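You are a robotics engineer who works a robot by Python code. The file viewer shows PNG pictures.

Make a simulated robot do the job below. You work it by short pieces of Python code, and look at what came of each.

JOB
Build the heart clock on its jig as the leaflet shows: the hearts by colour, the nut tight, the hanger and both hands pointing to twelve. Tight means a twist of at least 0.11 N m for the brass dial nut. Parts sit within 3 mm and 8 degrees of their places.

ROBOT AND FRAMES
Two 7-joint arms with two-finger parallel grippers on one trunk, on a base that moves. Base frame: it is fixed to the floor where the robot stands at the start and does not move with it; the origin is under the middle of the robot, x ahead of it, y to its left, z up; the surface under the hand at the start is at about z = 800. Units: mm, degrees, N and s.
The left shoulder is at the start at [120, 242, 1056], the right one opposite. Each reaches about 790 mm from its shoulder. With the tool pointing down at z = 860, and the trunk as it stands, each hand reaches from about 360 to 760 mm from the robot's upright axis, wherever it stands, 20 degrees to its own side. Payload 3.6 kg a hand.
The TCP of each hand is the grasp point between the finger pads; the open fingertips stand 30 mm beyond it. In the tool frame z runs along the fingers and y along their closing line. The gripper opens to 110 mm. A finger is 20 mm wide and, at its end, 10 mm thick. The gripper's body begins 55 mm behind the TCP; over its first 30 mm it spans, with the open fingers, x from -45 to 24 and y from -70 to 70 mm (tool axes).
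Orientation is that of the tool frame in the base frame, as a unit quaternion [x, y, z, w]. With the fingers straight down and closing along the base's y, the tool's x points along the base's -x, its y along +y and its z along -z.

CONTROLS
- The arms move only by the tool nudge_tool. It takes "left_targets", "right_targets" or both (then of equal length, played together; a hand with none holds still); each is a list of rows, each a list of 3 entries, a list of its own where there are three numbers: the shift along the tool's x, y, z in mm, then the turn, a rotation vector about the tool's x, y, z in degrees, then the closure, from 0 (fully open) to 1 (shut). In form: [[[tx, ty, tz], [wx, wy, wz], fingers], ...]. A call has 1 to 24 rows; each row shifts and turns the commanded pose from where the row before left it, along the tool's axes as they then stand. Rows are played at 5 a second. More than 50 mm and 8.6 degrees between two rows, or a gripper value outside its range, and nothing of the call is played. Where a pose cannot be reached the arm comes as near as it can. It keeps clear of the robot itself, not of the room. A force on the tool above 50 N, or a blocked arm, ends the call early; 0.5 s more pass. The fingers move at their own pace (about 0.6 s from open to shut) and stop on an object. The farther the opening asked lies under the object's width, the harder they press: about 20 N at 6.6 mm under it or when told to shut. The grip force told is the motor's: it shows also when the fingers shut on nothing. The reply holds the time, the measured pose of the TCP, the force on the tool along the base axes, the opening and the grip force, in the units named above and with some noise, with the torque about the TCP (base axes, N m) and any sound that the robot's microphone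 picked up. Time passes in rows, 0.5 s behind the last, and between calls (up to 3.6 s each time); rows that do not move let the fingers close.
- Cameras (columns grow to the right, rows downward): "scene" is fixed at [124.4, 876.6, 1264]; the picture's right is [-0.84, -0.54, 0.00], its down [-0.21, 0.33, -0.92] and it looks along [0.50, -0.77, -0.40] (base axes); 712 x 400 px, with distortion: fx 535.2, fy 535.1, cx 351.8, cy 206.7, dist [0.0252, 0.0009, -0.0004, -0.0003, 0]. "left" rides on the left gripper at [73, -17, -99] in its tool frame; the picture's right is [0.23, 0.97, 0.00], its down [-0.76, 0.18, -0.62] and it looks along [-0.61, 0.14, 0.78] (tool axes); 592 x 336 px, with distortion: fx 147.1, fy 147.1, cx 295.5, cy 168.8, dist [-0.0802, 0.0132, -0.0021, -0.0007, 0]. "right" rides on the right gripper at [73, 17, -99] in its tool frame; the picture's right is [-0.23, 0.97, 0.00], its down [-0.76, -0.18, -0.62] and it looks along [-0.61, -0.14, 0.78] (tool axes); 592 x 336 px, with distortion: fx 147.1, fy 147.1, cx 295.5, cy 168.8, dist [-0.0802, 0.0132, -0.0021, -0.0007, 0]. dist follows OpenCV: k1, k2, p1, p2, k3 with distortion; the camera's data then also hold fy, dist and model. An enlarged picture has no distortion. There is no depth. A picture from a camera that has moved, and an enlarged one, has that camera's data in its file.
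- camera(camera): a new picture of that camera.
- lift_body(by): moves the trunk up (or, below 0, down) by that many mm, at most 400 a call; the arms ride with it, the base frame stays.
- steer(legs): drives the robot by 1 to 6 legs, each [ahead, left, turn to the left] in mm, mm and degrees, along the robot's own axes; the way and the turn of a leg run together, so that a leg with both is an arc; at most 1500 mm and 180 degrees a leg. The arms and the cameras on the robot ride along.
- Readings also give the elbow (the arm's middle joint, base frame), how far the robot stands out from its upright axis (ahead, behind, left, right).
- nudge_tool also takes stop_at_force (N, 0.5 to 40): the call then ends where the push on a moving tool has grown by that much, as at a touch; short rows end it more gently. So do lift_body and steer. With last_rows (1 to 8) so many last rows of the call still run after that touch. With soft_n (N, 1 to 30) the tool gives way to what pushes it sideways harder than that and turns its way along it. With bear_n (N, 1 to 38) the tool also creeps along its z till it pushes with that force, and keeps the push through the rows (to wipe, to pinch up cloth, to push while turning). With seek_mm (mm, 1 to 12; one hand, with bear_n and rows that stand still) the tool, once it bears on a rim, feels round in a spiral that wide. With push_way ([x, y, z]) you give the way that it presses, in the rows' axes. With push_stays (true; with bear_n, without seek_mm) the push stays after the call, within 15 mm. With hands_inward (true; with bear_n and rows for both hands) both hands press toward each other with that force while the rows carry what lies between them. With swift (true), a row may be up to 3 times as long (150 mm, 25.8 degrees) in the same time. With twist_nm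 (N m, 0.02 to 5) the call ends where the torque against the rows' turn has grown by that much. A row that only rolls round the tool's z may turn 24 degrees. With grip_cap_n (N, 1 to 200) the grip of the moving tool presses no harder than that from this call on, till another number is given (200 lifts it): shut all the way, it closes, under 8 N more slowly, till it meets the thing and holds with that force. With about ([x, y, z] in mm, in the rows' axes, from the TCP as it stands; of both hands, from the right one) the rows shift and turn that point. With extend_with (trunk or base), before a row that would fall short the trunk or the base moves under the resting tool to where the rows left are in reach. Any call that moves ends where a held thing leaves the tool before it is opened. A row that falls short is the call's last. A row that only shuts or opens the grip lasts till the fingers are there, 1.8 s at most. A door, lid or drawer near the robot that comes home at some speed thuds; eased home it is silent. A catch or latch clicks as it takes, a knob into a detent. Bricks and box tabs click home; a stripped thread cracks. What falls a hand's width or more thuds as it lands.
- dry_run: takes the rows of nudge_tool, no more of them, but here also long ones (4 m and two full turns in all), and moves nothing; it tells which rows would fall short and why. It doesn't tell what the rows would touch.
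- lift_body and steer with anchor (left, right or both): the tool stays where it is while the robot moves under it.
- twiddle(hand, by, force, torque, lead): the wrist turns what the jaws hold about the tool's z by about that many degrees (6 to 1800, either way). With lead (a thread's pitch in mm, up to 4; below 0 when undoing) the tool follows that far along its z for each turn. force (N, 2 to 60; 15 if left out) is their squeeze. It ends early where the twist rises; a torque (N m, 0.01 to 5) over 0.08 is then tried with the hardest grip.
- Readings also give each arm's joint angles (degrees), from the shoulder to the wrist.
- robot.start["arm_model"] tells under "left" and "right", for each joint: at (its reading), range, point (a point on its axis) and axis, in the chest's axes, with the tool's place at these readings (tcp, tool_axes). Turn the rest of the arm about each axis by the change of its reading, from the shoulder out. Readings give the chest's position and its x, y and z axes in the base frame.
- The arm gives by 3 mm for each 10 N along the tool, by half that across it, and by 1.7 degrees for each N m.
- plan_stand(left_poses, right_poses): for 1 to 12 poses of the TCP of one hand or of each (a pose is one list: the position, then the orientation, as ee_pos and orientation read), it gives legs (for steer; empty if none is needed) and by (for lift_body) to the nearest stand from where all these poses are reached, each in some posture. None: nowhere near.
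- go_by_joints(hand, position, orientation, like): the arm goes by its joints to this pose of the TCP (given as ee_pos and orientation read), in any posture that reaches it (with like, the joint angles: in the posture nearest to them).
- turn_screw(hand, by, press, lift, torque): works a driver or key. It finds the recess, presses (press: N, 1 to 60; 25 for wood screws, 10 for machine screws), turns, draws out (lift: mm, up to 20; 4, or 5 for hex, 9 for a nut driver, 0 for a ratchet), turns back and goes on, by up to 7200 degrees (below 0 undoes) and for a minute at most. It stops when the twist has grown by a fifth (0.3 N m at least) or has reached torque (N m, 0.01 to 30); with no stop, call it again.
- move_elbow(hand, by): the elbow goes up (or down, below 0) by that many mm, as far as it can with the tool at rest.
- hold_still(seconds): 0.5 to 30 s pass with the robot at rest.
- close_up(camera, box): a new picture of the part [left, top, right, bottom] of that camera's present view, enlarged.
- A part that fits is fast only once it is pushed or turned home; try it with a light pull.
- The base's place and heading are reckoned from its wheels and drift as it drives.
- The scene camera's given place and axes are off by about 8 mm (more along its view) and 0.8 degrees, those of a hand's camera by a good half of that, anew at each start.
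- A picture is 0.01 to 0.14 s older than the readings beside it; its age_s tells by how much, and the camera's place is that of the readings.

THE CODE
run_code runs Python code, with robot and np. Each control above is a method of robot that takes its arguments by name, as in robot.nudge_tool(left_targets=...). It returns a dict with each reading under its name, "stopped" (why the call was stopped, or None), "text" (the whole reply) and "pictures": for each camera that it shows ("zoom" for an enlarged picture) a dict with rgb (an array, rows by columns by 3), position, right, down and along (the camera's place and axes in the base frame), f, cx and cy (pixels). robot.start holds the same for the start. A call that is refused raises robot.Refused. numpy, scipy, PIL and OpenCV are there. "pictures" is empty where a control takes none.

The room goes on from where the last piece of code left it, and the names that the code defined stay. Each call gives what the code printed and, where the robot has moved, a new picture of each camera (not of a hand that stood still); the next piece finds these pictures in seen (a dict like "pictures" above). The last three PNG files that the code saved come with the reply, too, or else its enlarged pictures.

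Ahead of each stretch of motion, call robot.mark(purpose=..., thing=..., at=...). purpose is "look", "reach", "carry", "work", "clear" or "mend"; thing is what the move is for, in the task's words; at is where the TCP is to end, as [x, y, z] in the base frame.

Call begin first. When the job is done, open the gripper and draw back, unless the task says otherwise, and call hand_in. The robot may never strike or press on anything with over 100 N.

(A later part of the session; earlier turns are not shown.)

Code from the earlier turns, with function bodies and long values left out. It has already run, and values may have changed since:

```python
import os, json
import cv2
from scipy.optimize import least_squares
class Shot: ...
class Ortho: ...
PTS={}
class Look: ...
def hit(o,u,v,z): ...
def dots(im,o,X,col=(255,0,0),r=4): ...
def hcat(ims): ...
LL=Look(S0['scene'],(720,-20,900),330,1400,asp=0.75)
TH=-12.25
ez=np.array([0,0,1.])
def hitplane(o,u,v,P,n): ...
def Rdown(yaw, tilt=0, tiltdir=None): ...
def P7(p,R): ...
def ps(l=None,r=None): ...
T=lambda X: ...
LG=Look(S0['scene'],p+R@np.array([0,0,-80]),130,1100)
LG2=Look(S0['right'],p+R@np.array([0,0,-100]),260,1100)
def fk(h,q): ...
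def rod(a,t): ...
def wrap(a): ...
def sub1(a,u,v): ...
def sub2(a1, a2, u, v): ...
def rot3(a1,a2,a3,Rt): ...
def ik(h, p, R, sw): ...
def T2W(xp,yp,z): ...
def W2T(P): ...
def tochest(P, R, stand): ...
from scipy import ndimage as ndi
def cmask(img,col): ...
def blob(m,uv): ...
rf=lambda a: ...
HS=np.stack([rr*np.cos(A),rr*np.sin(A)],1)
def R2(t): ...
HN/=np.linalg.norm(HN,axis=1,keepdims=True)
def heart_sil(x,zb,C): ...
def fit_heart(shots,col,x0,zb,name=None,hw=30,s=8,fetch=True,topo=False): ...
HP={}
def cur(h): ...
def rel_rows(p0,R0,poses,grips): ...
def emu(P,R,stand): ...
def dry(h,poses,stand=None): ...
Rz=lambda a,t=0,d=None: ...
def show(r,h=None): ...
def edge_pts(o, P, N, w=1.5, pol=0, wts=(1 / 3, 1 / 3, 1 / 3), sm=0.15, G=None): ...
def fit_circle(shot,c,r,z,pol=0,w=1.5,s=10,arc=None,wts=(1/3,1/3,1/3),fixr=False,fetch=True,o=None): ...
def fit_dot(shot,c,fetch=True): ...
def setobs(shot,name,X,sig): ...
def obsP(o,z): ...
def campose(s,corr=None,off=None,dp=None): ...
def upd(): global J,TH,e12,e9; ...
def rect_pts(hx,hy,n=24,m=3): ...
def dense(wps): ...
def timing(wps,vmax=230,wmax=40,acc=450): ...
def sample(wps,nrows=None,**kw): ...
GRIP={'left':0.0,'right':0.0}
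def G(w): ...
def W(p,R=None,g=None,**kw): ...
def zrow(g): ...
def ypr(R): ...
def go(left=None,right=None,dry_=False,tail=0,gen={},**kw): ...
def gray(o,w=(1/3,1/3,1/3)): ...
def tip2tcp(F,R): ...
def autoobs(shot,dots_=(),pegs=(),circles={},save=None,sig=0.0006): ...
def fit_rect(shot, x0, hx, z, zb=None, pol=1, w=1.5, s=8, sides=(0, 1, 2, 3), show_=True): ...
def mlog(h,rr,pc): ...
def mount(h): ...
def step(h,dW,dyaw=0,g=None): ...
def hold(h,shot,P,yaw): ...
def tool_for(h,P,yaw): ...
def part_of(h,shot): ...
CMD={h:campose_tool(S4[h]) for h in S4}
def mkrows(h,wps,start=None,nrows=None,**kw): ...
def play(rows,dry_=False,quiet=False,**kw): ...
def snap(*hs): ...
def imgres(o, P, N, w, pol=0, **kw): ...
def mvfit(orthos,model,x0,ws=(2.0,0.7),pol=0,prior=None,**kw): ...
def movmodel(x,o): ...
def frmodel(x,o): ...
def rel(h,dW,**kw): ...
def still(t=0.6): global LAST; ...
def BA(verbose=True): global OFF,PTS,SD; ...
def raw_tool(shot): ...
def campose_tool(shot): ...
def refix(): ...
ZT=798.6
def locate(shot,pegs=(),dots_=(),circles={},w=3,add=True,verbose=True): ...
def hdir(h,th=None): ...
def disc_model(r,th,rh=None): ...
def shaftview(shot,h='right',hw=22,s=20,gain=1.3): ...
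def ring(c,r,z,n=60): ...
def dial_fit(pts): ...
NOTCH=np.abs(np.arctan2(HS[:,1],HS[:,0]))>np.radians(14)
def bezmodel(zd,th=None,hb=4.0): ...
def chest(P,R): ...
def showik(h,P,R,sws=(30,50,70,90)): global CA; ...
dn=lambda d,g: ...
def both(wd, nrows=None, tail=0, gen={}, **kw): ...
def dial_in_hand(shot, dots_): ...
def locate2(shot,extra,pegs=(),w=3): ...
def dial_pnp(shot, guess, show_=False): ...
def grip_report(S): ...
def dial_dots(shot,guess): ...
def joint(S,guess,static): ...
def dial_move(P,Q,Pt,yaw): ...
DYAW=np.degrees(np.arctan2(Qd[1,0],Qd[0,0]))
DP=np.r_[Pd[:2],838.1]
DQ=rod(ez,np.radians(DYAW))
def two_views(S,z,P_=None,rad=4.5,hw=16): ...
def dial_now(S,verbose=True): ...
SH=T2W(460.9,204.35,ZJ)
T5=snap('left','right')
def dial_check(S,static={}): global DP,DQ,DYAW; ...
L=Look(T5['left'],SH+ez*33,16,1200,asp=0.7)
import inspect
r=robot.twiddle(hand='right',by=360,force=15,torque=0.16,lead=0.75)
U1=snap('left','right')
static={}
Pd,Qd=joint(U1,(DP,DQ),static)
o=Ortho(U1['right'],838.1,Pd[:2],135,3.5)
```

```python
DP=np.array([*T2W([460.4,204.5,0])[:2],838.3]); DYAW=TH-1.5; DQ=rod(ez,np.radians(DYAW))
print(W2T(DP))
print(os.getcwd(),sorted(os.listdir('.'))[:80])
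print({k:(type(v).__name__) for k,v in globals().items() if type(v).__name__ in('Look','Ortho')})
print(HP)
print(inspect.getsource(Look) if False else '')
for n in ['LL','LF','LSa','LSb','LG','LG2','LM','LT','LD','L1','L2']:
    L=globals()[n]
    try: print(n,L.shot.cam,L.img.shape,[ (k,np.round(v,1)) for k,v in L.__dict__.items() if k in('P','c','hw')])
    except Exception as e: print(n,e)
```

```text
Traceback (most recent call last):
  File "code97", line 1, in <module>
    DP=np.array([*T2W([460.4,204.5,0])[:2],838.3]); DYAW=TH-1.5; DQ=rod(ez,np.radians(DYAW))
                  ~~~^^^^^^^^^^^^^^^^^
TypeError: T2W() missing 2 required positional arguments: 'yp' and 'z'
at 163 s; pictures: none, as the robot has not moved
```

```python
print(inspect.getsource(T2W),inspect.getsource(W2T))
DP=T2W(460.4,204.5,838.3); DYAW=TH-1.5; DQ=rod(ez,np.radians(DYAW))
print(W2T(DP))
print(os.getcwd(),sorted(os.listdir('.'))[:80])
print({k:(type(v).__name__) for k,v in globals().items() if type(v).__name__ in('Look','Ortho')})
print(HP)
for n in ['LL','LF','LSa','LSb','LG','LG2','LM','LT','LD','L1','L2']:
    L=globals()[n]
    try: print(n,L.shot.cam,L.img.shape,[ (k,np.round(v,1)) for k,v in L.__dict__.items() if k in('P','c','hw')])
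    except Exception as e: print(n,e)
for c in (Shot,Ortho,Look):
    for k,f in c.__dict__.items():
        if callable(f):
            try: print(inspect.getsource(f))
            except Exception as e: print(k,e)
```

```text
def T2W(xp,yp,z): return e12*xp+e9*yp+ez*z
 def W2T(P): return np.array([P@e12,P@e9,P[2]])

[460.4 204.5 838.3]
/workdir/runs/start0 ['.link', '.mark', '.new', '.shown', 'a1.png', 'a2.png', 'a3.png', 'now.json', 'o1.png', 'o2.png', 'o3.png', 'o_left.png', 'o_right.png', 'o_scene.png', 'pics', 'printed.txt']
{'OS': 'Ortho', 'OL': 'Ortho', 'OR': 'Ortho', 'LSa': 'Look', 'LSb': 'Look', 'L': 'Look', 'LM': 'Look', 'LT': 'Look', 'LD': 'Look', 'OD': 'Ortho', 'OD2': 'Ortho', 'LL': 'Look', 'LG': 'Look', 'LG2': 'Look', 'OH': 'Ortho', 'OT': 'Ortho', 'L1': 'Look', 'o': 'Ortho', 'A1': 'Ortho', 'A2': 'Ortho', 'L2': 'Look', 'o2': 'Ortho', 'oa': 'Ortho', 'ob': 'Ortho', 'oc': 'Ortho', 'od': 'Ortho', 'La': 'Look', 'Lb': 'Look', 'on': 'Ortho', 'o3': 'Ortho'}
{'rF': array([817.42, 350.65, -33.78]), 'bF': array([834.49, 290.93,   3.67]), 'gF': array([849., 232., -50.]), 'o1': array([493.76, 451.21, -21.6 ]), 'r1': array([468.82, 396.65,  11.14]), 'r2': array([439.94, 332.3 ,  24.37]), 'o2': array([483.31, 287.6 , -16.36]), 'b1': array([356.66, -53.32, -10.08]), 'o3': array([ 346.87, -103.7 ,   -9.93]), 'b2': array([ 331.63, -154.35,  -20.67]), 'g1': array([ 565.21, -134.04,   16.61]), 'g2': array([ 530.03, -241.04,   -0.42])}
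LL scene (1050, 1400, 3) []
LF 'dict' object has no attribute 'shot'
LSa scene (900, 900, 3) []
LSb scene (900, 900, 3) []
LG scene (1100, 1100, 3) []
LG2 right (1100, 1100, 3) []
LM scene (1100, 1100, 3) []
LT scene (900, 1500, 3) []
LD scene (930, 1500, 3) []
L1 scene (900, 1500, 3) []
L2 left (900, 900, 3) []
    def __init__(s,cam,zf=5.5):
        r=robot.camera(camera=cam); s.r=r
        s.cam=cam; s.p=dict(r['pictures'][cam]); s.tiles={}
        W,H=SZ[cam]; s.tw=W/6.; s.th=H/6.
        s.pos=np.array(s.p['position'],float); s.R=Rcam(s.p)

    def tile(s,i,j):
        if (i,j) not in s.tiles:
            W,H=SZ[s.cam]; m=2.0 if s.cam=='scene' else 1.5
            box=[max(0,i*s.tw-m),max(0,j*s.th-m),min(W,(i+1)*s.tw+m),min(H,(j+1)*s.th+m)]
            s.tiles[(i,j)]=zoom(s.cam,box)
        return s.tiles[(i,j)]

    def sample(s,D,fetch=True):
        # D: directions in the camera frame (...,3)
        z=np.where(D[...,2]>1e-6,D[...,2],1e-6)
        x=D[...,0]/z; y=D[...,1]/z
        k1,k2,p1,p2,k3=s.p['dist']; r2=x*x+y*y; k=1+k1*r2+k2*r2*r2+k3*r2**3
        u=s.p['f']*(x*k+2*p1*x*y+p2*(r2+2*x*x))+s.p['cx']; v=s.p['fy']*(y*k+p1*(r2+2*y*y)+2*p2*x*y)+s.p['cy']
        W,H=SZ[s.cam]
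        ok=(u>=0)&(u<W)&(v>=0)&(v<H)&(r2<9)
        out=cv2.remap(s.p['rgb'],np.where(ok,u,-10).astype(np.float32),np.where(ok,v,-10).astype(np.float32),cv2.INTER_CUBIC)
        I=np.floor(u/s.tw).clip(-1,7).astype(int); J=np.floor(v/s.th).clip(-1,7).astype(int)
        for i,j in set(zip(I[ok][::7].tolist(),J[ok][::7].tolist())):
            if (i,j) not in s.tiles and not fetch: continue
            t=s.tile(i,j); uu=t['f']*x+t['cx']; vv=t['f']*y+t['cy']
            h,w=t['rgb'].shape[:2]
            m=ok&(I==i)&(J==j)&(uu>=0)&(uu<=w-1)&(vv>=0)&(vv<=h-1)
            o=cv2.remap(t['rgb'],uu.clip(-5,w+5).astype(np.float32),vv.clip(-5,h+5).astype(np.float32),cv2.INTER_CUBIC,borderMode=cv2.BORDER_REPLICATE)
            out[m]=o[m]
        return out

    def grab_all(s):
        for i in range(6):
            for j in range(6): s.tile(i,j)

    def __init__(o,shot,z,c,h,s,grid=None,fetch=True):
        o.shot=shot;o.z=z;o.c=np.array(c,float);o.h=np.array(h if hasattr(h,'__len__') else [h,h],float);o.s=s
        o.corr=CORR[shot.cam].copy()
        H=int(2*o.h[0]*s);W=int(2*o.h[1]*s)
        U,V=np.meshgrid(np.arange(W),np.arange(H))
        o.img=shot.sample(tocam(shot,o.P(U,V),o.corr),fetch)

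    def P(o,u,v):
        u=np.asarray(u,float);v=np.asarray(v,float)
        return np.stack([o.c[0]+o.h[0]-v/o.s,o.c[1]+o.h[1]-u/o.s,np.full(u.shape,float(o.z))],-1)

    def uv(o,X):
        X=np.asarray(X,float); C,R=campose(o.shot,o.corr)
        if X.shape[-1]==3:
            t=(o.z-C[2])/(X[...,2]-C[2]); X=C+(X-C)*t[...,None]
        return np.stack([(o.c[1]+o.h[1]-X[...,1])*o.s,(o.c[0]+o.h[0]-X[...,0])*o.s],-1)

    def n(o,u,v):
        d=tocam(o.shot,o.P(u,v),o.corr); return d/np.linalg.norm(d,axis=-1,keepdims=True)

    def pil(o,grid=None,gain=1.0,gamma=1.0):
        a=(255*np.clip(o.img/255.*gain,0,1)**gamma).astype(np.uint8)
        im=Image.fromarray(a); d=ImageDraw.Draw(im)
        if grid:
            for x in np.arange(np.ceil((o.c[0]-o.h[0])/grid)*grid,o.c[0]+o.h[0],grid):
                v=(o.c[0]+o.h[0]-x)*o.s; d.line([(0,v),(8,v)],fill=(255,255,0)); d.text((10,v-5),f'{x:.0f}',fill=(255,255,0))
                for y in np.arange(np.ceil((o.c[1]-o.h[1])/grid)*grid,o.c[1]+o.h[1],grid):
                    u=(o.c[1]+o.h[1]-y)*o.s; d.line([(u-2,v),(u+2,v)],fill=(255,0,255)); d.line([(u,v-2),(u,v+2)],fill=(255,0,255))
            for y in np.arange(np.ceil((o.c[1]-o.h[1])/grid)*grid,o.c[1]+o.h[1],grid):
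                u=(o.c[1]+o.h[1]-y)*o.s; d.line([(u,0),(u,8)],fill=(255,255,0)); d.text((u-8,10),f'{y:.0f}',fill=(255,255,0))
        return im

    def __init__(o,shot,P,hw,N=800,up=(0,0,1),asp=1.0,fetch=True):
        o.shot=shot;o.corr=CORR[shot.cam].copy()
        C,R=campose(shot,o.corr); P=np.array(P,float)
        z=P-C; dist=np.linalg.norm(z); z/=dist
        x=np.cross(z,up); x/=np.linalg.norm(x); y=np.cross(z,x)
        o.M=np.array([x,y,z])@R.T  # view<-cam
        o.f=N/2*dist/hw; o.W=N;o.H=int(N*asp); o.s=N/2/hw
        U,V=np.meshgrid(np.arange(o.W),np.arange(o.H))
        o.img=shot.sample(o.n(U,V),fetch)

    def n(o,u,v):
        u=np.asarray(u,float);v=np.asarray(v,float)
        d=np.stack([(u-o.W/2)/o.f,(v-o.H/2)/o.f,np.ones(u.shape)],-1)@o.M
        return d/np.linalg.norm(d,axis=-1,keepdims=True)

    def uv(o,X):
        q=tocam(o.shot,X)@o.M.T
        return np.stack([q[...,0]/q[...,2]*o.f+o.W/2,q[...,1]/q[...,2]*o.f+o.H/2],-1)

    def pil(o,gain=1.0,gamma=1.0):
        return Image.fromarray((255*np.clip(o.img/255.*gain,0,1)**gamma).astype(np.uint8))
at 163 s; pictures: none, as the robot has not moved
```

```python
LG2.pil(1.1).save('o1.png'); LG.pil(1.1).save('o2.png')
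o=Ortho(U1['left'],803,T2W(750,465,0)[:2],75,6); o.pil(20,1.2).save('o3.png')
print(os.listdir('pics')[:10],len(os.listdir('pics')))
```

```text
['669_zoom.json', '011_zoom.png', '106_zoom.png', '001_scene.png', '408_zoom.png', '122_zoom.png', '366_zoom.png', '624_zoom.json', '458_zoom.json', '786_zoom.png'] 2002
at 163 s; pictures: o1.png, o2.png, o3.png
```

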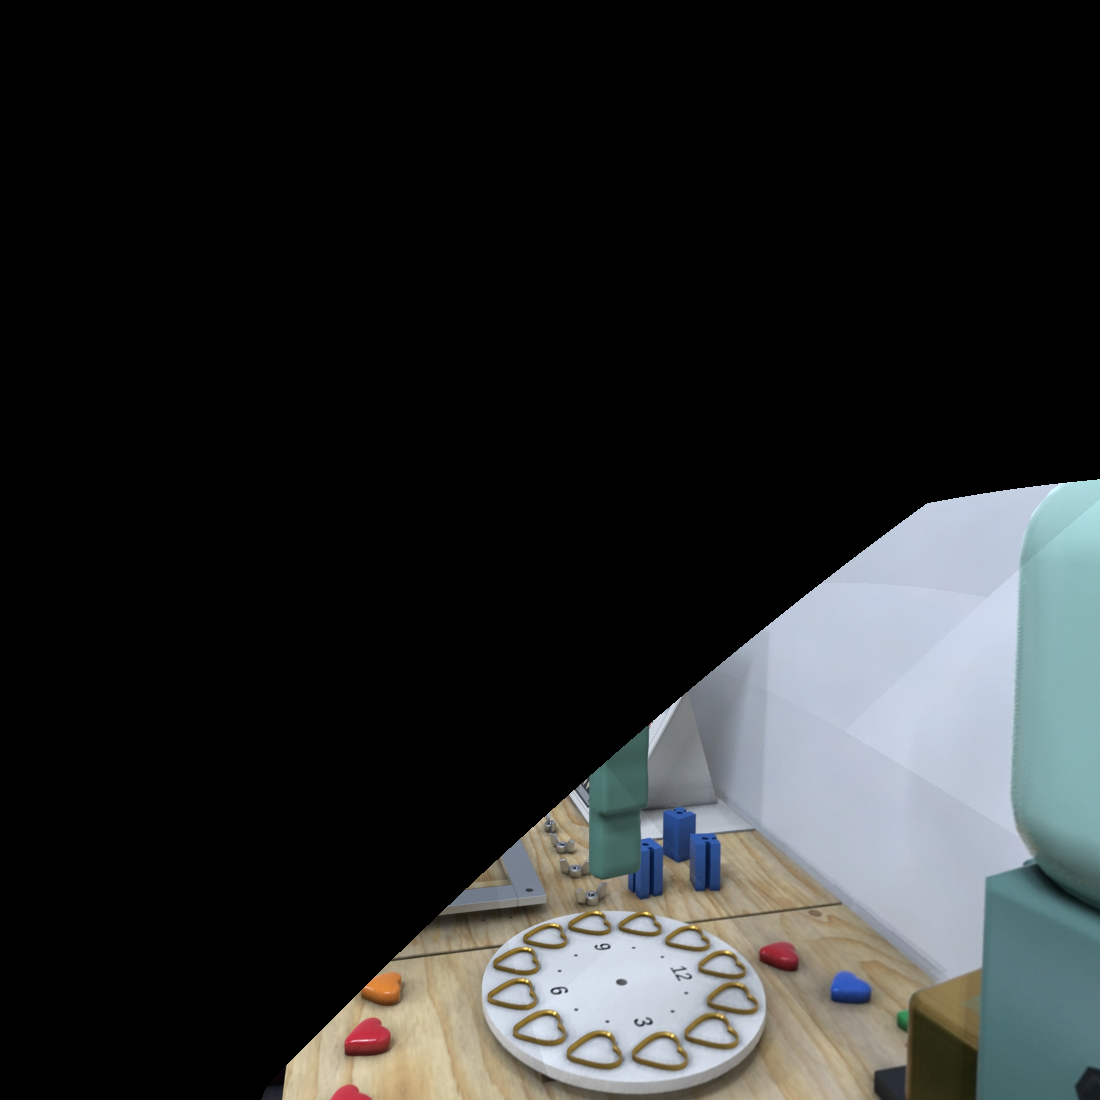

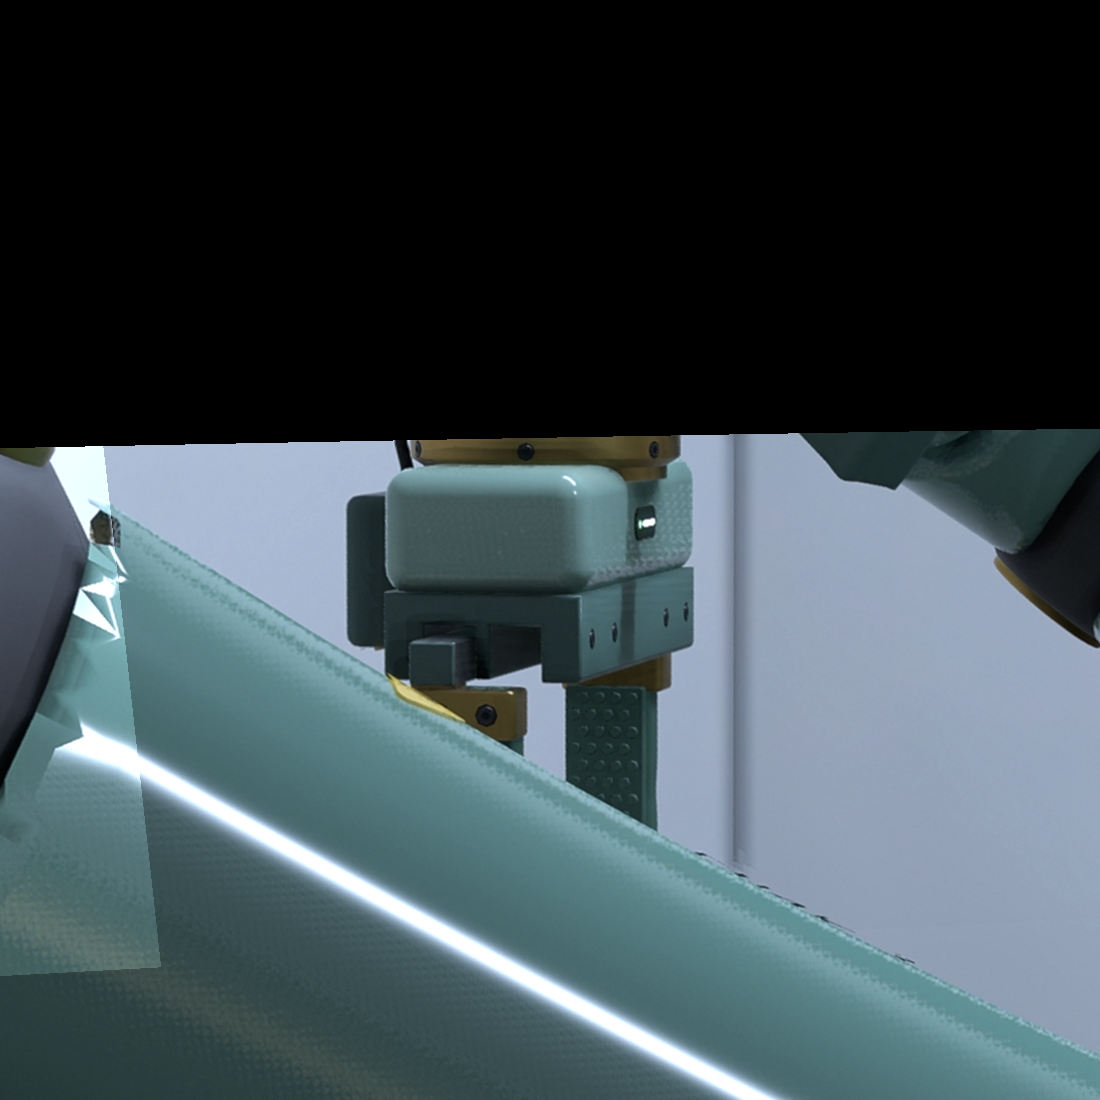

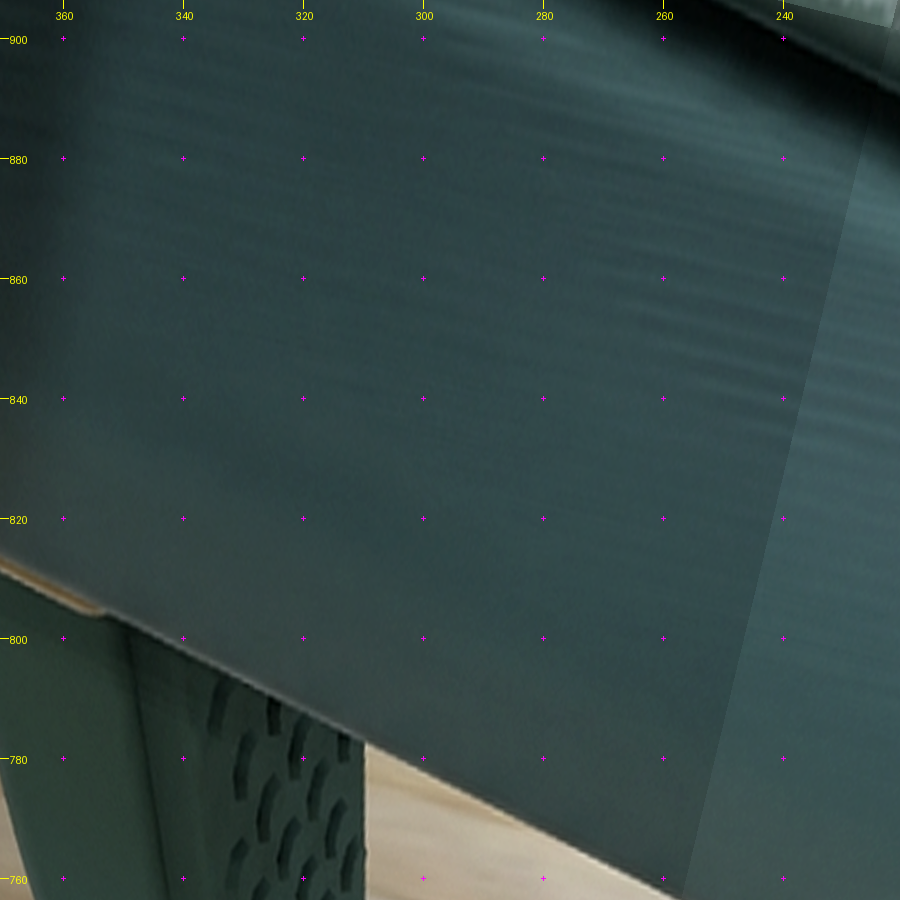

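```python
LL.pil(1.1).save('o1.png')
Sx=Shot('scene')
Look(Sx,T2W(715,150,940),190,1100).pil(1.1).save('o2.png')
Look(Sx,T2W(750,465,803),80,1000,asp=0.6).pil(1.1).save('o3.png')
```

```text
at 163 s; pictures: o1.png, o2.png, o3.png
```

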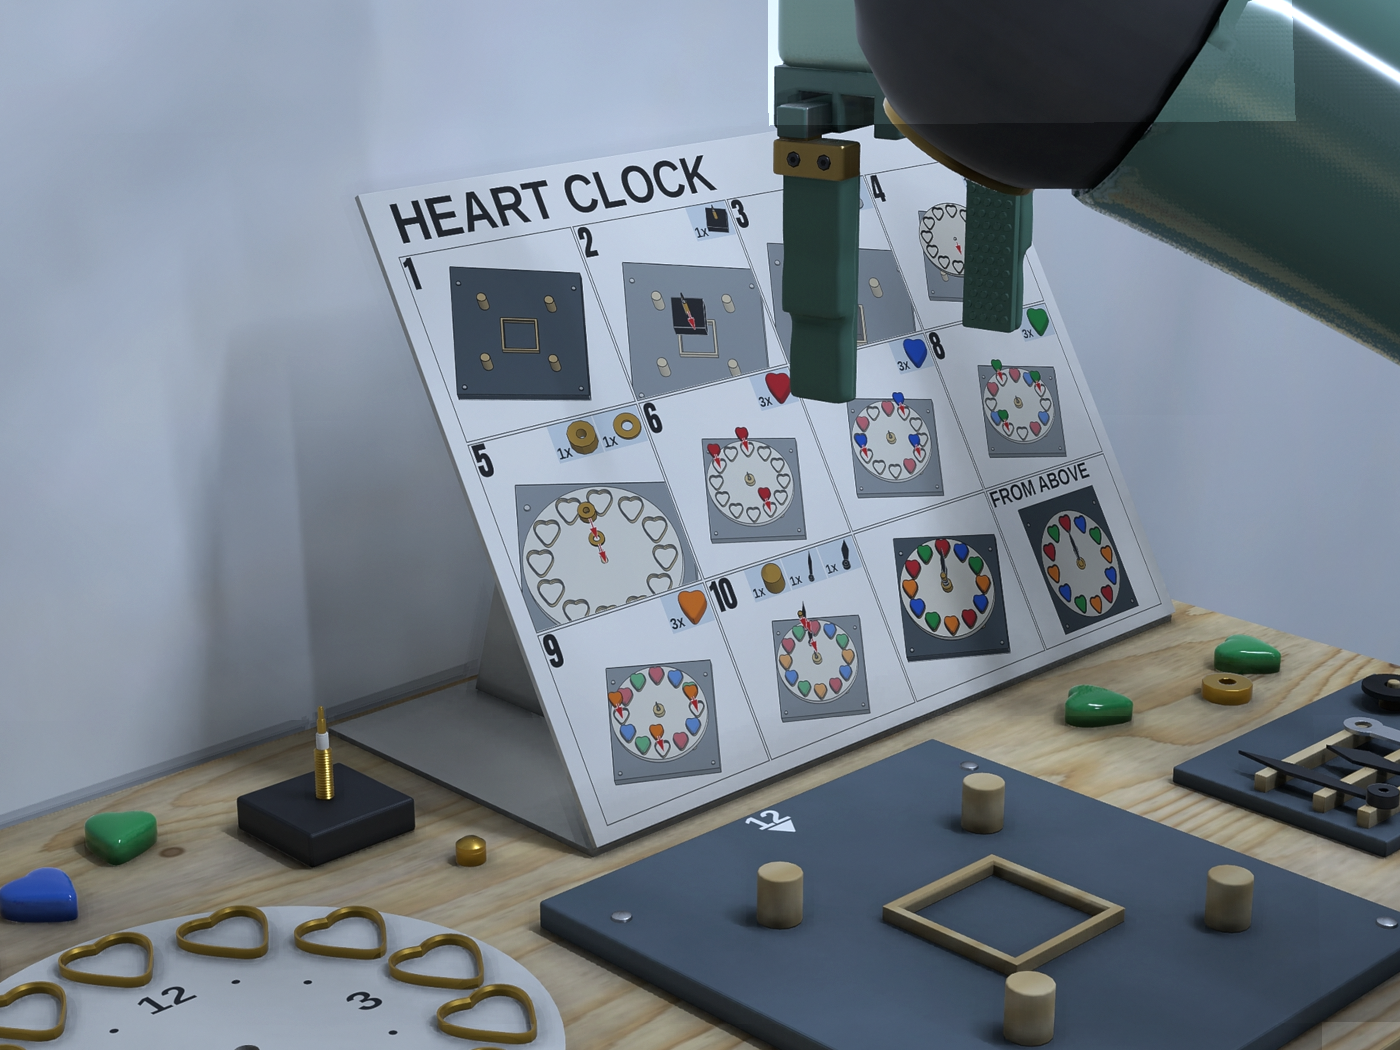

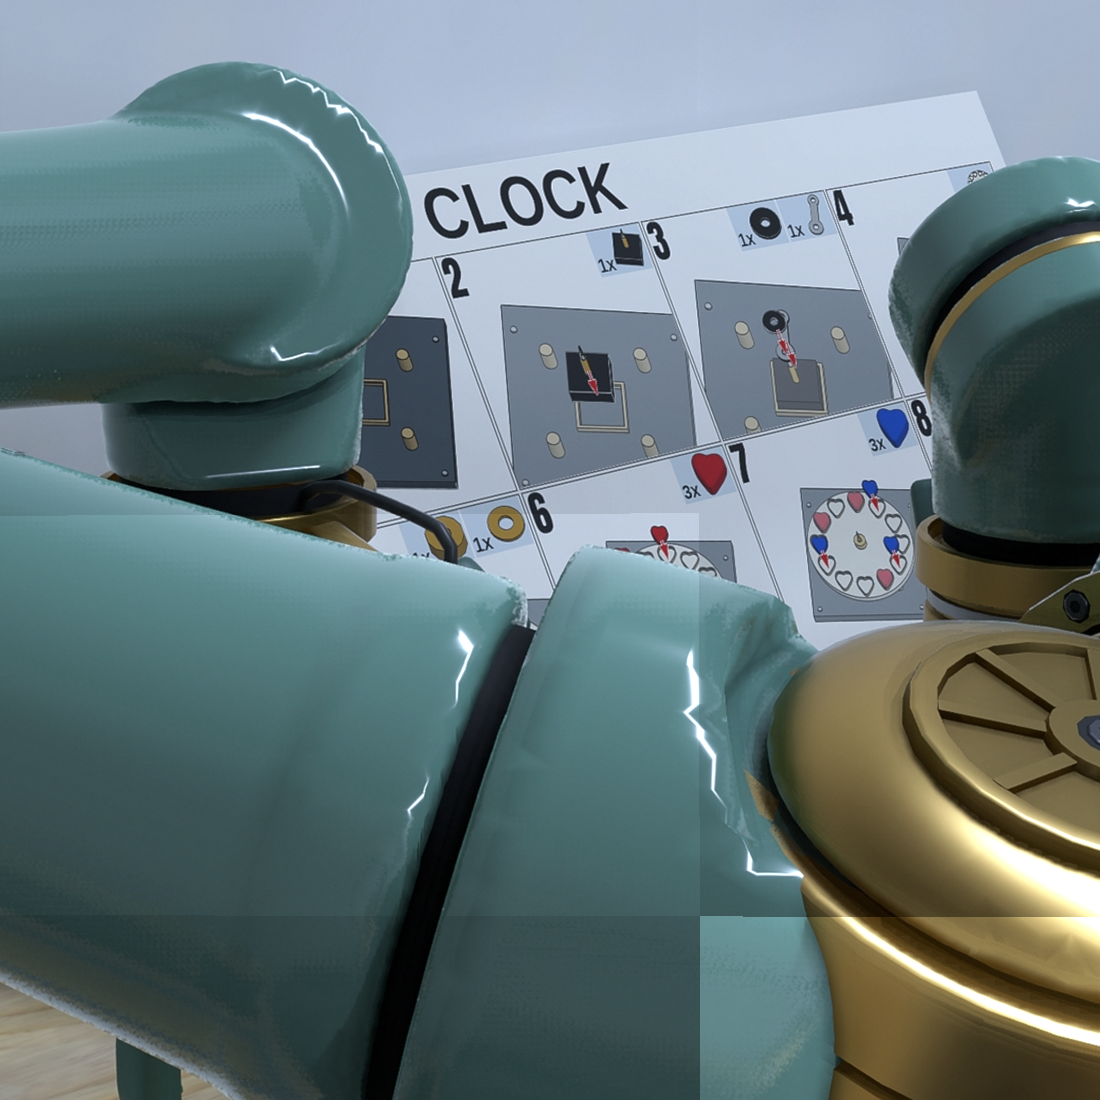

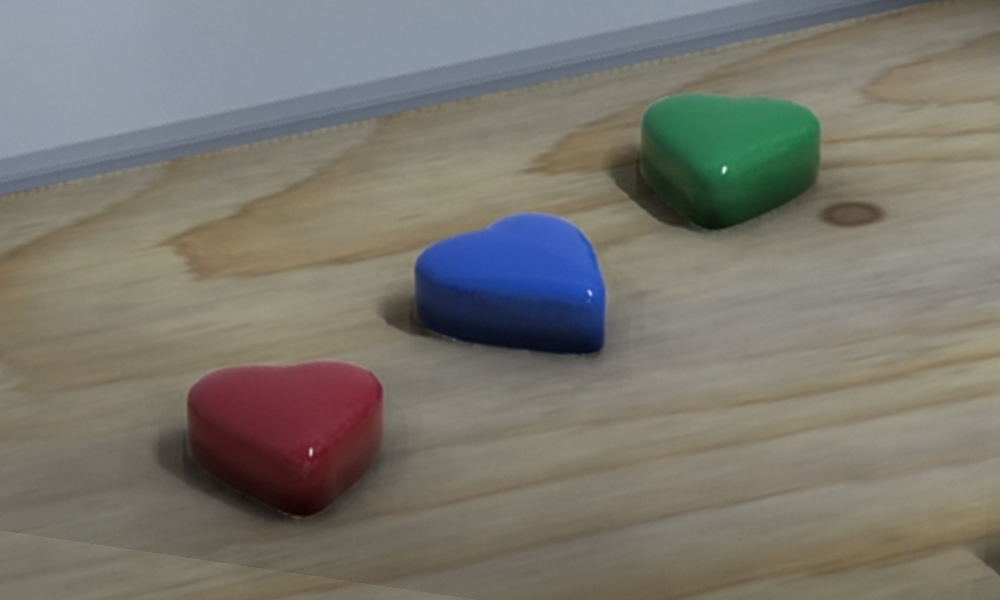

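```python
def hscore(img,col):
    f=np.log(cv2.GaussianBlur(img,(0,0),1.0).astype(float)+4); r,g,b=f[...,0],f[...,1],f[...,2]
    return {'red':(r-g)-0.62,'orange':np.minimum((r-g)-0.40,(r-b)-0.8),'blue':np.minimum(b-g-0.36,b-r-0.6),'green':np.minimum(g-r-0.3,g-b-0.2)}[col]
def occluded(shot,P,width,m=0.6):
    p,R=campose_tool(shot); C=(campose(shot)[0]-p)@R; Q=(P-p)@R; occ=np.zeros(len(P),bool)
    for t in np.linspace(0.35,1,80):
        X=C+(Q-C)*t; ay=np.abs(X[:,1])
        occ|=(np.abs(X[:,0])<10.3+m)&(ay>width/2-m)&(ay<width/2+16)&(X[:,2]<32+m)
    return occ
ZTOP=9.8
def hsil(x,zb,C,off=0.,ztop=None):
    P=(HS+HN*off)@R2(x[2]).T+x[:2]; N=HN@R2(x[2]).T; v=C[:2]-P; v/=np.linalg.norm(v,axis=1,keepdims=True)
    f=(N*v).sum(1); return np.c_[P,np.where(f>0,zb+0.5,zb+(ztop or ZTOP))],N,f
def fit_h(shot,col,x0,zb,width=None,free=False,hw=28,s=10,dts=(-12,0,12),near=1.0):
    o=Ortho(shot,zb+5,x0[:2],hw,s); C=campose(shot)[0]
    m=hscore(o.img,col)>0; m=ndi.binary_closing(ndi.binary_opening(m,iterations=2),iterations=4); m=blob(ndi.binary_fill_holes(m),(hw*s,hw*s))
    sd=(ndi.distance_transform_edt(~m)-ndi.distance_transform_edt(m))/s
    def wts(x):
        P,N,f=hsil(x,zb,C); w=np.clip(np.abs(f)*4,0.15,1)*np.where(f>0,near,1.)*NOTCHW
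        if width is not None: w=w*~occluded(shot,P,width)
        return w
    def r1(x,w):
        uv=o.uv(hsil(x,zb,C)[0]); return ndi.map_coordinates(sd,[uv[:,1],uv[:,0]],order=1,mode='nearest')*w
    best=None
    for dt in dts:
        x=np.array([x0[0],x0[1],x0[2]+dt])
        for it in range(2):
            w=wts(x); f=least_squares(r1,x,args=(w,),loss='cauchy',f_scale=(1.5,0.4)[it],x_scale=[1,1,3],jac=lambda x,w:np.stack([(r1(x+e,w)-r1(x-e,w))/(2*np.linalg.norm(e)) for e in np.diag([.1,.1,.3])],1)); x=f.x
        c=f.cost/w.sum()
        if best is None or c<best[0]: best=(c,x)
    xm=best[1].copy(); x=np.r_[xm,0.,ZTOP]; img=cv2.GaussianBlur(o.img.astype(float),(0,0),1.0)
    for ww in (0.9,0.5):
        P,N,f=hsil(x,zb,C,x[3],x[4]); w=wts(x); t=np.arange(-ww,ww+1e-6,0.04); uv=o.uv(P[:,None,:]+t[None,:,None]*np.c_[N,np.zeros(len(N))][:,None,:])
        v=np.stack([ndi.map_coordinates(img[...,k],[uv[...,1],uv[...,0]],order=3,mode='nearest') for k in range(3)],-1)
        d=np.linalg.norm(np.gradient(v,0.04,axis=1),axis=-1); k=d.argmax(1); st=d.max(1); st[(k==0)|(k==len(t)-1)]=0
        w=w*np.clip(st/(np.percentile(st[w>0],35)+1e-9),0,1); D=P+t[k][:,None]*np.c_[N,np.zeros(len(N))]-C; front=f>0
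        def r2(y):
            Pm=(HS+HN*y[3])@R2(y[2]).T+y[:2]; z=np.where(front,zb+0.5,zb+y[4]); Q=C+D*((z-C[2])/D[:,2])[:,None]
            return np.r_[((Q[:,:2]-Pm)*N).sum(1)*w,(y[3]-HOFF)*(0.1 if free else 30),(y[4]-ZTOP)*(0.03 if free else 30)]
        ff=least_squares(r2,x,loss='cauchy',f_scale=0.15); x=ff.x
    im=o.pil(None,1.3,0.85); P=hsil(x,zb,C,x[3],x[4])[0]; dots(im,o,P[w>0.05],(255,255,255),1)
    T_=W2T(np.r_[x[:2],zb]); print('heart',col,'T',T_.round(2),'rot',round(wrap(x[2]-TH),1),'| mask fit diff',(xm-x[:3]).round(2),'off,ztop',x[3:].round(2),'res',np.median(np.abs(ff.fun[:-2][w>0.3])).round(2),'n',int((w>0.3).sum()))
    return x[:3],im
HOFF=0.; NOTCHW=np.zeros(len(HS)); NOTCHW[NOTCH]=1
print(len(HS),NOTCHW.sum())
ims=[]
for n,col in (('r1','red'),('r2','red'),('o2','orange'),('o1','orange')):
    try:
        x,im=fit_h(U1['left'],col,HP[n],ZT,free=True); ims.append(im)
    except Exception as e: print(n,e)
hcat(ims).save('o1.png')
ims=[]
for n,col in (('rF','red'),('bF','blue'),('gF','green')):
    x,im=fit_h(Sx,col,HP[n],ZT,hw=40,s=7); ims.append(im)
hcat(ims).save('o2.png')
L=Look(Sx,T2W(750,465,803),80,1000,asp=0.6)
print('wall foot',[W2T(hit(L,u,v,ZT)).round(0) for u,v in ((5,192),(500,95),(940,3))])
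for a in (0,30,31,32,33,-31,90):
    Q=HS@R2(-a).T; i=Q[:,1].argmax(); j=Q[:,1].argmin(); w=Q[i,1]-Q[j,1]
    print(a,'w',round(w,2),'mid',round((Q[i,1]+Q[j,1])/2,2),'left span',Q[Q[:,1]>Q[i,1]-0.15,0].min().round(1),Q[Q[:,1]>Q[i,1]-0.15,0].max().round(1),'right span',Q[Q[:,1]<Q[j,1]+0.15,0].min().round(1),Q[Q[:,1]<Q[j,1]+0.15,0].max().round(1))
```

```text
120 111.0
numpy/_core/fromnumeric.py:3860: RuntimeWarning: Mean of empty slice.
  return _methods._mean(a, axis=axis, dtype=dtype,
heart red T [731.54 983.37 798.6 ] rot -141.0 | mask fit diff [0. 0. 0.] off,ztop [0.  9.8] res nan n 0
heart red T [668.09 874.37 798.6 ] rot 105.1 | mask fit diff [0. 0. 0.] off,ztop [0.  9.8] res nan n 0
heart orange T [414.63 378.4  798.6 ] rot 49.3 | mask fit diff [ 1.48  1.26 -2.68] off,ztop [ 1.46 -5.17] res 0.11 n 43
heart orange T [ 786.89 1080.1   798.6 ] rot -150.5 | mask fit diff [0. 0. 0.] off,ztop [0.  9.8] res nan n 0
heart red T [721.39 515.72 798.6 ] rot -18.0 | mask fit diff [ 0.51 -0.38 -1.82] off,ztop [-0.   9.8] res 0.08 n 89
heart blue T [752.46 460.24 798.6 ] rot 14.7 | mask fit diff [-0.43  0.31 -1.04] off,ztop [0.  9.8] res 0.07 n 86
heart green T [780.21 406.47 798.6 ] rot -33.7 | mask fit diff [ 0.37 -0.85 -2.47] off,ztop [0.  9.8] res 0.13 n 79
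wall foot [array([833., 516., 799.]), array([831., 424., 799.]), array([831., 335., 799.])]
0 w 29.71 mid -0.0 left span 4.0 6.6 right span 4.0 6.6
30 w 28.88 mid -2.3 left span -2.6 4.6 right span 0.0 2.6
31 w 28.88 mid -2.32 left span -3.0 4.1 right span 0.6 2.3
32 w 28.91 mid -2.31 left span -3.4 3.7 right span 0.3 2.0
33 w 28.94 mid -2.32 left span -5.3 2.6 right span -0.0 1.8
-31 w 28.88 mid 2.32 left span 0.6 2.3 right span -3.0 4.1
90 w 31.31 mid 2.8 left span 0.0 0.0 right span -9.3 9.3
at 163 s; pictures: o2.png
```

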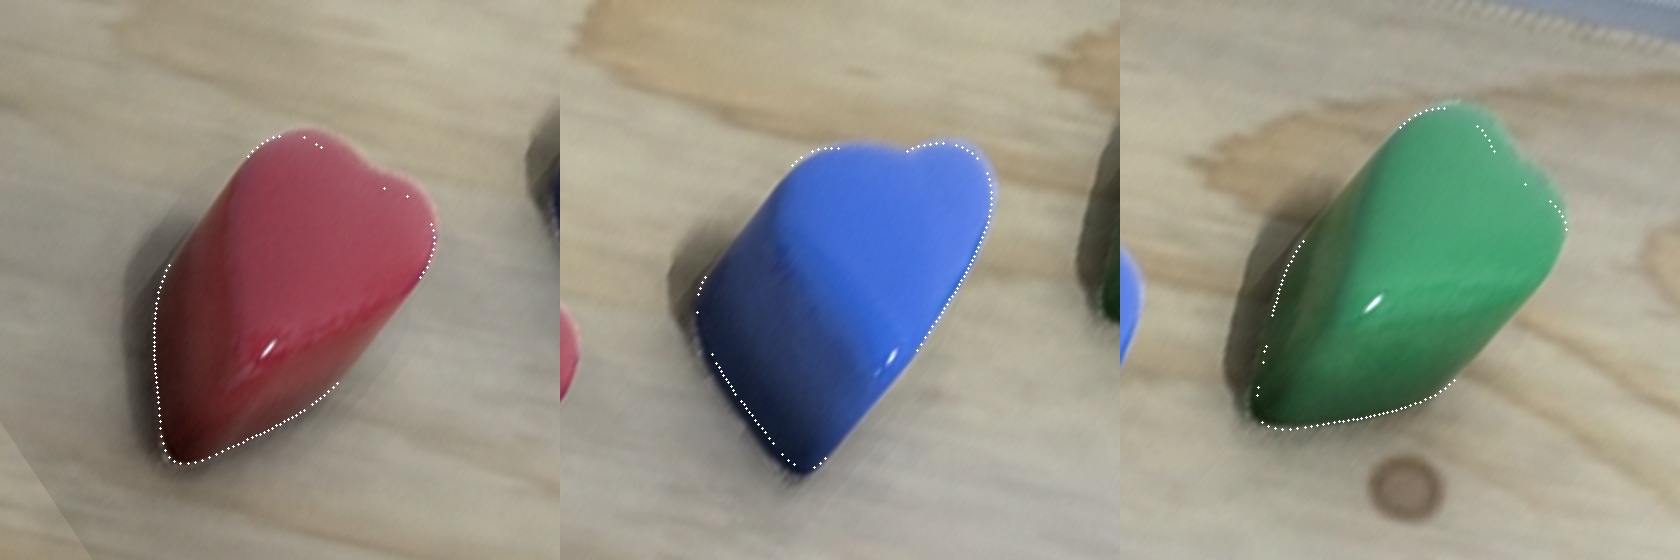

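```python
GH=5.3; TIPL=31.8
def heart_tool(x,zb,a,flip=0,tilt=0,fwd=0,up=0):
    Q=HS@R2(-a).T; mid=(Q[:,1].max()+Q[:,1].min())/2; cx={0:5.3,31:1.2,90:0.}[abs(a)]+fwd
    yg=x[2]+a; c=np.array(x[:2])+R2(yg)@np.array([cx,mid]); R=Rdown(yg+180*flip,tilt)
    tip=np.r_[c,zb+GH+(10-abs(fwd)*0)*abs(np.sin(np.radians(tilt)))+up]
    return tip-TIPL*R[:,2],R
def pocket(h): 
    P=DP+86*hdir(h,DYAW); return np.array([P[0],P[1],DYAW])
def sync(shot):
    CMD[shot.cam]=campose_tool(shot)
HP['rF']=np.r_[T2W(722,515.7,0)[:2],TH-19.5]; HP['bF']=np.r_[T2W(752.3,460.5,0)[:2],TH+15]; HP['gF']=np.r_[T2W(780,406.3,0)[:2],TH-35]
for h in U1: sync(U1[h])
GRIP['right']=G(37.5)
pL,RL=heart_tool(HP['rF'],ZT,-31,up=24)
wl=[W(T2W(690,500,893),Rz(-44),G(46),r=50),W(pL,RL,G(46))]
pr,Rr=CMD['right']
wr=[W(pr+ez*48,Rz(160),r=18),W(T2W(500,110,930),Rz(185),G(46),r=70),W(T2W(492,5,925),Rz(210),G(46))]
print(W2T(pL),ypr(RL))
r=go(wl,wr,dry_=True)
```

```text
[724.55 516.25 859.7 ] [-50.5  -0.    0. ]
11 rows: every row is in reach
at 163 s; pictures: scene
```

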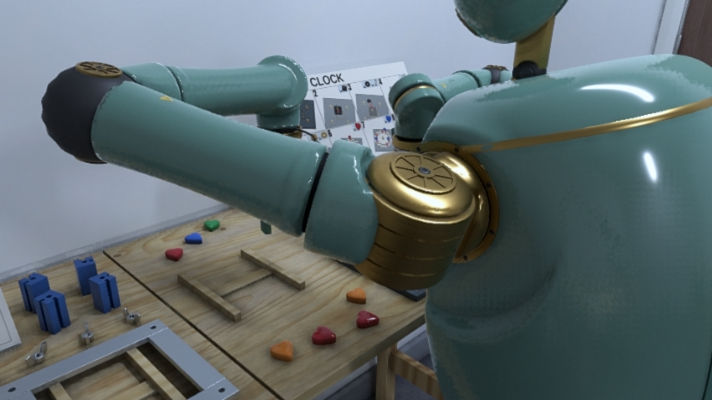

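```python
def mark(purpose,thing,P): robot.mark(purpose=purpose,thing=thing,at=[round(float(v),1) for v in P])
mark('reach','red heart',heart_tool(HP['rF'],ZT,-31)[0])
r=go(wl,wr)
U2=snap('left','right')
x,im=fit_h(U2['left'],'red',HP['rF'],ZT,width=46,free=True)
x2,im2=fit_h(U2['left'],'red',HP['rF'],ZT,width=46)
hcat([im,im2]).save('o1.png')
```

```text
[11 rows] t=165.8 stopped=None {"left joints allow a turn about the tool's z of": [220.0, -170.0], "right joints allow a turn about the tool's z of": [180.0, -170.0]}
   left T [724.56 516.03 858.9 ] ypr [-50.29   0.1    0.06] F [-0.4, 0.0, -0.5] M [0.0, 0.02, 0.0] w 46.6 gf 0.0 q [104, 31, -88, 71, 124, -110, 24]
   right T [491.83   5.78 924.9 ] ypr [-149.83   -0.02   -0.11] F [-0.4, -0.1, 0.4] M [-0.02, -0.04, 0.0] w 46.4 gf 0.1 q [121, 71, -94, 133, -118, 116, -6]
snap left T [724.85 517.46 858.48] [-50.29  -0.11   0.16] minus cmd [ 0.3   1.22 -1.22] [ 0.17 -0.09  0.21] age 0.125
snap right T [492.43   5.56 925.29] [-149.77    0.01   -0.06] minus cmd [0.43 0.56 0.29] [0.05 0.03 0.23] age 0.124
heart red T [725.08 513.69 798.6 ] rot -16.8 | mask fit diff [-1.74  0.64  2.33] off,ztop [0.35 3.7 ] res 0.06 n 71
heart red T [723.67 513.69 798.6 ] rot -15.6 | mask fit diff [-0.37  0.34  1.17] off,ztop [-0.   9.8] res 0.15 n 72
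at 166 s; pictures: scene, right, left, o1.png
```

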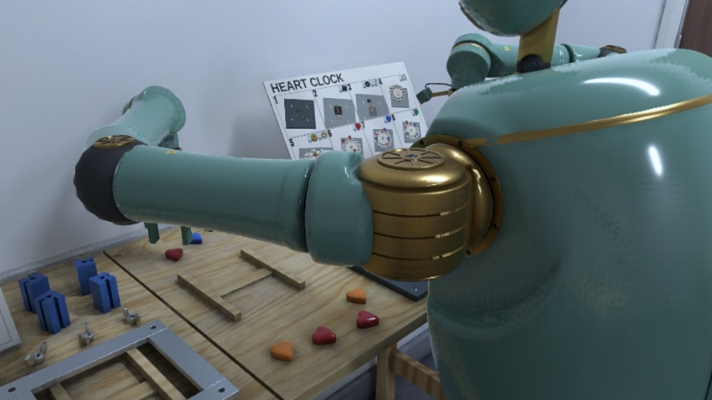

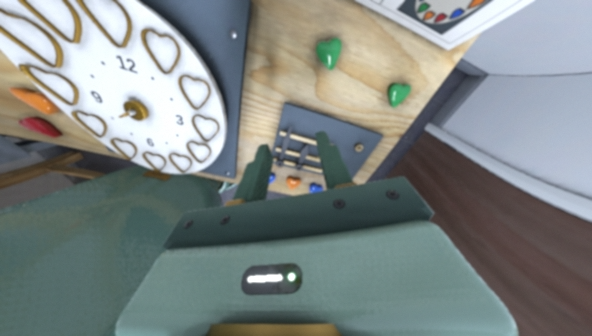

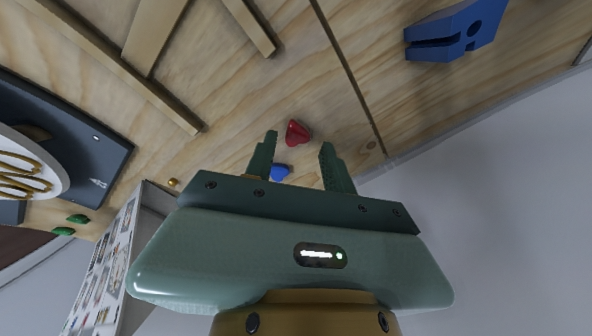

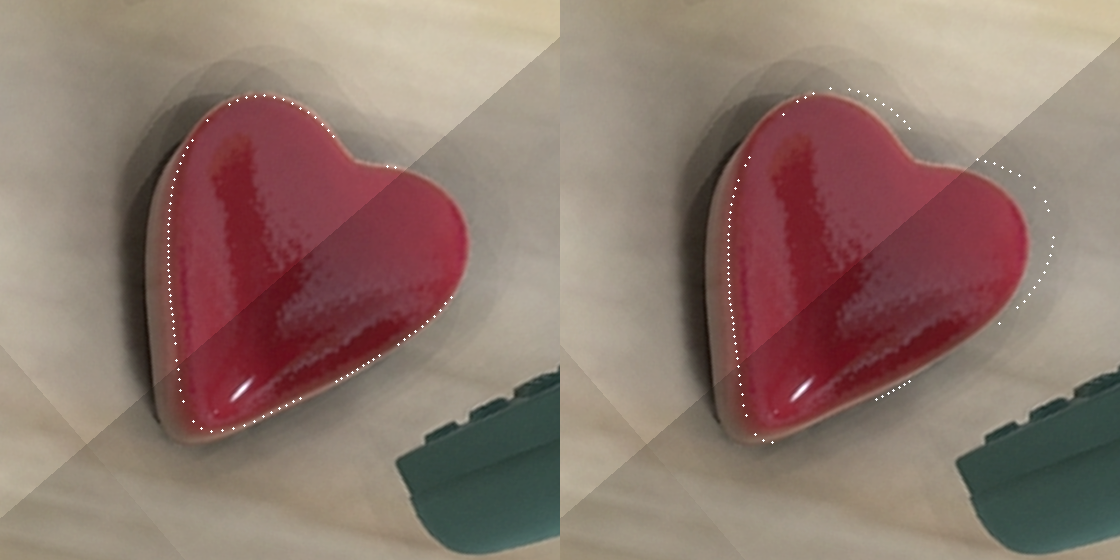

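```python
def hsil(x,zb,C,off=0.,ztop=None,zn=0.5):
    P=(HS+HN*off)@R2(x[2]).T+x[:2]; N=HN@R2(x[2]).T; v=C[:2]-P; v/=np.linalg.norm(v,axis=1,keepdims=True)
    f=(N*v).sum(1); return np.c_[P,np.where(f>0,zb+zn,zb+(ztop or ZTOP))],N,f
def fit_h(shot,col,x0,zb,width=None,free=False,hw=28,s=10,dts=(-12,0,12),near=1.0,zn=5.5,verbose=True):
    o=Ortho(shot,zb+5,x0[:2],hw,s); C=campose(shot)[0]
    m=hscore(o.img,col)>0; m=ndi.binary_closing(ndi.binary_opening(m,iterations=2),iterations=4); m=blob(ndi.binary_fill_holes(m),(hw*s,hw*s))
    sd=(ndi.distance_transform_edt(~m)-ndi.distance_transform_edt(m))/s
    def wts(x,near):
        P,N,f=hsil(x,zb,C); w=np.clip(np.abs(f)*4,0.3,1)*np.where(f>0,near,1.)*NOTCHW
        if width is not None: w=w*~occluded(shot,P,width)
        return w
    def r1(x,w):
        uv=o.uv(hsil(x,zb,C,-0.2,None,zn)[0]); return ndi.map_coordinates(sd,[uv[:,1],uv[:,0]],order=1,mode='nearest')*w
    best=None
    for dt in dts:
        x=np.array([x0[0],x0[1],x0[2]+dt])
        for it in range(2):
            w=wts(x,0.25); f=least_squares(r1,x,args=(w,),loss='cauchy',f_scale=(1.5,0.4)[it],x_scale=[1,1,3],jac=lambda x,w:np.stack([(r1(x+e,w)-r1(x-e,w))/(2*np.linalg.norm(e)) for e in np.diag([.1,.1,.3])],1)); x=f.x
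        c=f.cost/w.sum()
        if best is None or c<best[0]: best=(c,x)
    xm=best[1].copy(); x=np.r_[xm,HOFF,ZTOP]; img=cv2.GaussianBlur(o.img.astype(float),(0,0),1.0)
    for ww in (1.0,0.7,0.4):
        P,N,f=hsil(x,zb,C,x[3],x[4]); w=wts(x,near); t=np.arange(-ww,ww+1e-6,0.04); uv=o.uv(P[:,None,:]+t[None,:,None]*np.c_[N,np.zeros(len(N))][:,None,:])
        v=np.stack([ndi.map_coordinates(img[...,k],[uv[...,1],uv[...,0]],order=3,mode='nearest') for k in range(3)],-1)
        d=np.linalg.norm(np.gradient(v,0.04,axis=1),axis=-1); k=d.argmax(1); st=d.max(1); st[(k==0)|(k==len(t)-1)]=0
        w=w*np.clip(st/(np.percentile(st[w>0],35)+1e-9),0,1); D=P+t[k][:,None]*np.c_[N,np.zeros(len(N))]-C; front=f>0
        def r2(y):
            Pm=(HS+HN*y[3])@R2(y[2]).T+y[:2]; z=np.where(front,zb+0.5,zb+y[4]); Q=C+D*((z-C[2])/D[:,2])[:,None]
            return np.r_[((Q[:,:2]-Pm)*N).sum(1)*w,(y[3]-HOFF)*(0.1 if free else 30),(y[4]-ZTOP)*(0.03 if free else 30)]
        ff=least_squares(r2,x,loss='cauchy',f_scale=0.2); x=ff.x
    im=o.pil(None,1.3,0.85); P=hsil(x,zb,C,x[3],x[4])[0]; dots(im,o,P[wts(x,1)>0.05],(255,255,255),1)
    T_=W2T(np.r_[x[:2],zb])
    if verbose: print('heart',col,'T',T_.round(2),'rot',round(wrap(x[2]-TH),1),'| mask fit diff',(xm-x[:3]).round(2),'off,ztop',x[3:].round(2),'res',np.median(np.abs(ff.fun[:-2][w>0.3])).round(2),'n',int((w>0.3).sum()))
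    return x[:3],im
x,im=fit_h(U2['left'],'red',HP['rF'],ZT,width=46,free=True)
x2,im2=fit_h(U2['left'],'red',HP['rF'],ZT,width=46)
ims=[im,im2]
x3,im3=fit_h(U2['left'],'blue',HP['bF'],ZT,width=46,free=True); ims.append(im3)
hcat(ims).save('o1.png')
ims=[]
for n,col in (('g1','green'),('g2','green'),('o3','orange')):
    x_,im=fit_h(U2['right'],col,HP[n],ZT,width=46,free=True); ims.append(im); print(n,W2T(np.r_[HP[n][:2],0]),HP[n][2]-TH)
hcat(ims).save('o2.png')
```

```text
heart red T [722.81 515.9  798.6 ] rot -17.9 | mask fit diff [-0.26 -0.05  0.74] off,ztop [0.11 9.17] res 0.04 n 90
heart red T [722.59 515.98 798.6 ] rot -17.7 | mask fit diff [-0.07 -0.17  0.54] off,ztop [-0.   9.8] res 0.05 n 87
heart blue T [751.97 461.61 798.6 ] rot 14.0 | mask fit diff [ 0.27 -0.5  -0.63] off,ztop [-0.08 10.47] res 0.06 n 69
heart green T [580.09 -12.68 798.6 ] rot 32.2 | mask fit diff [-0.3  -0.41 -0.48] off,ztop [-0.03 10.65] res 0.07 n 98
g1 [580.78 -11.31   0.  ] 28.83891329248646
heart green T [ 568.26 -125.07  798.6 ] rot 13.5 | mask fit diff [-0.25 -0.45  0.44] off,ztop [0.26 9.56] res 0.09 n 82
g2 [ 569.05 -123.33    0.  ] 11.801880865424362
heart orange T [364.96 -29.38 798.6 ] rot 7.9 | mask fit diff [ 1.08 -0.05 -0.14] off,ztop [-0.24  9.07] res 0.13 n 56
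o3 [360.97 -27.9    0.  ] 2.2958649691392097
at 166 s; pictures: o1.png, o2.png
```

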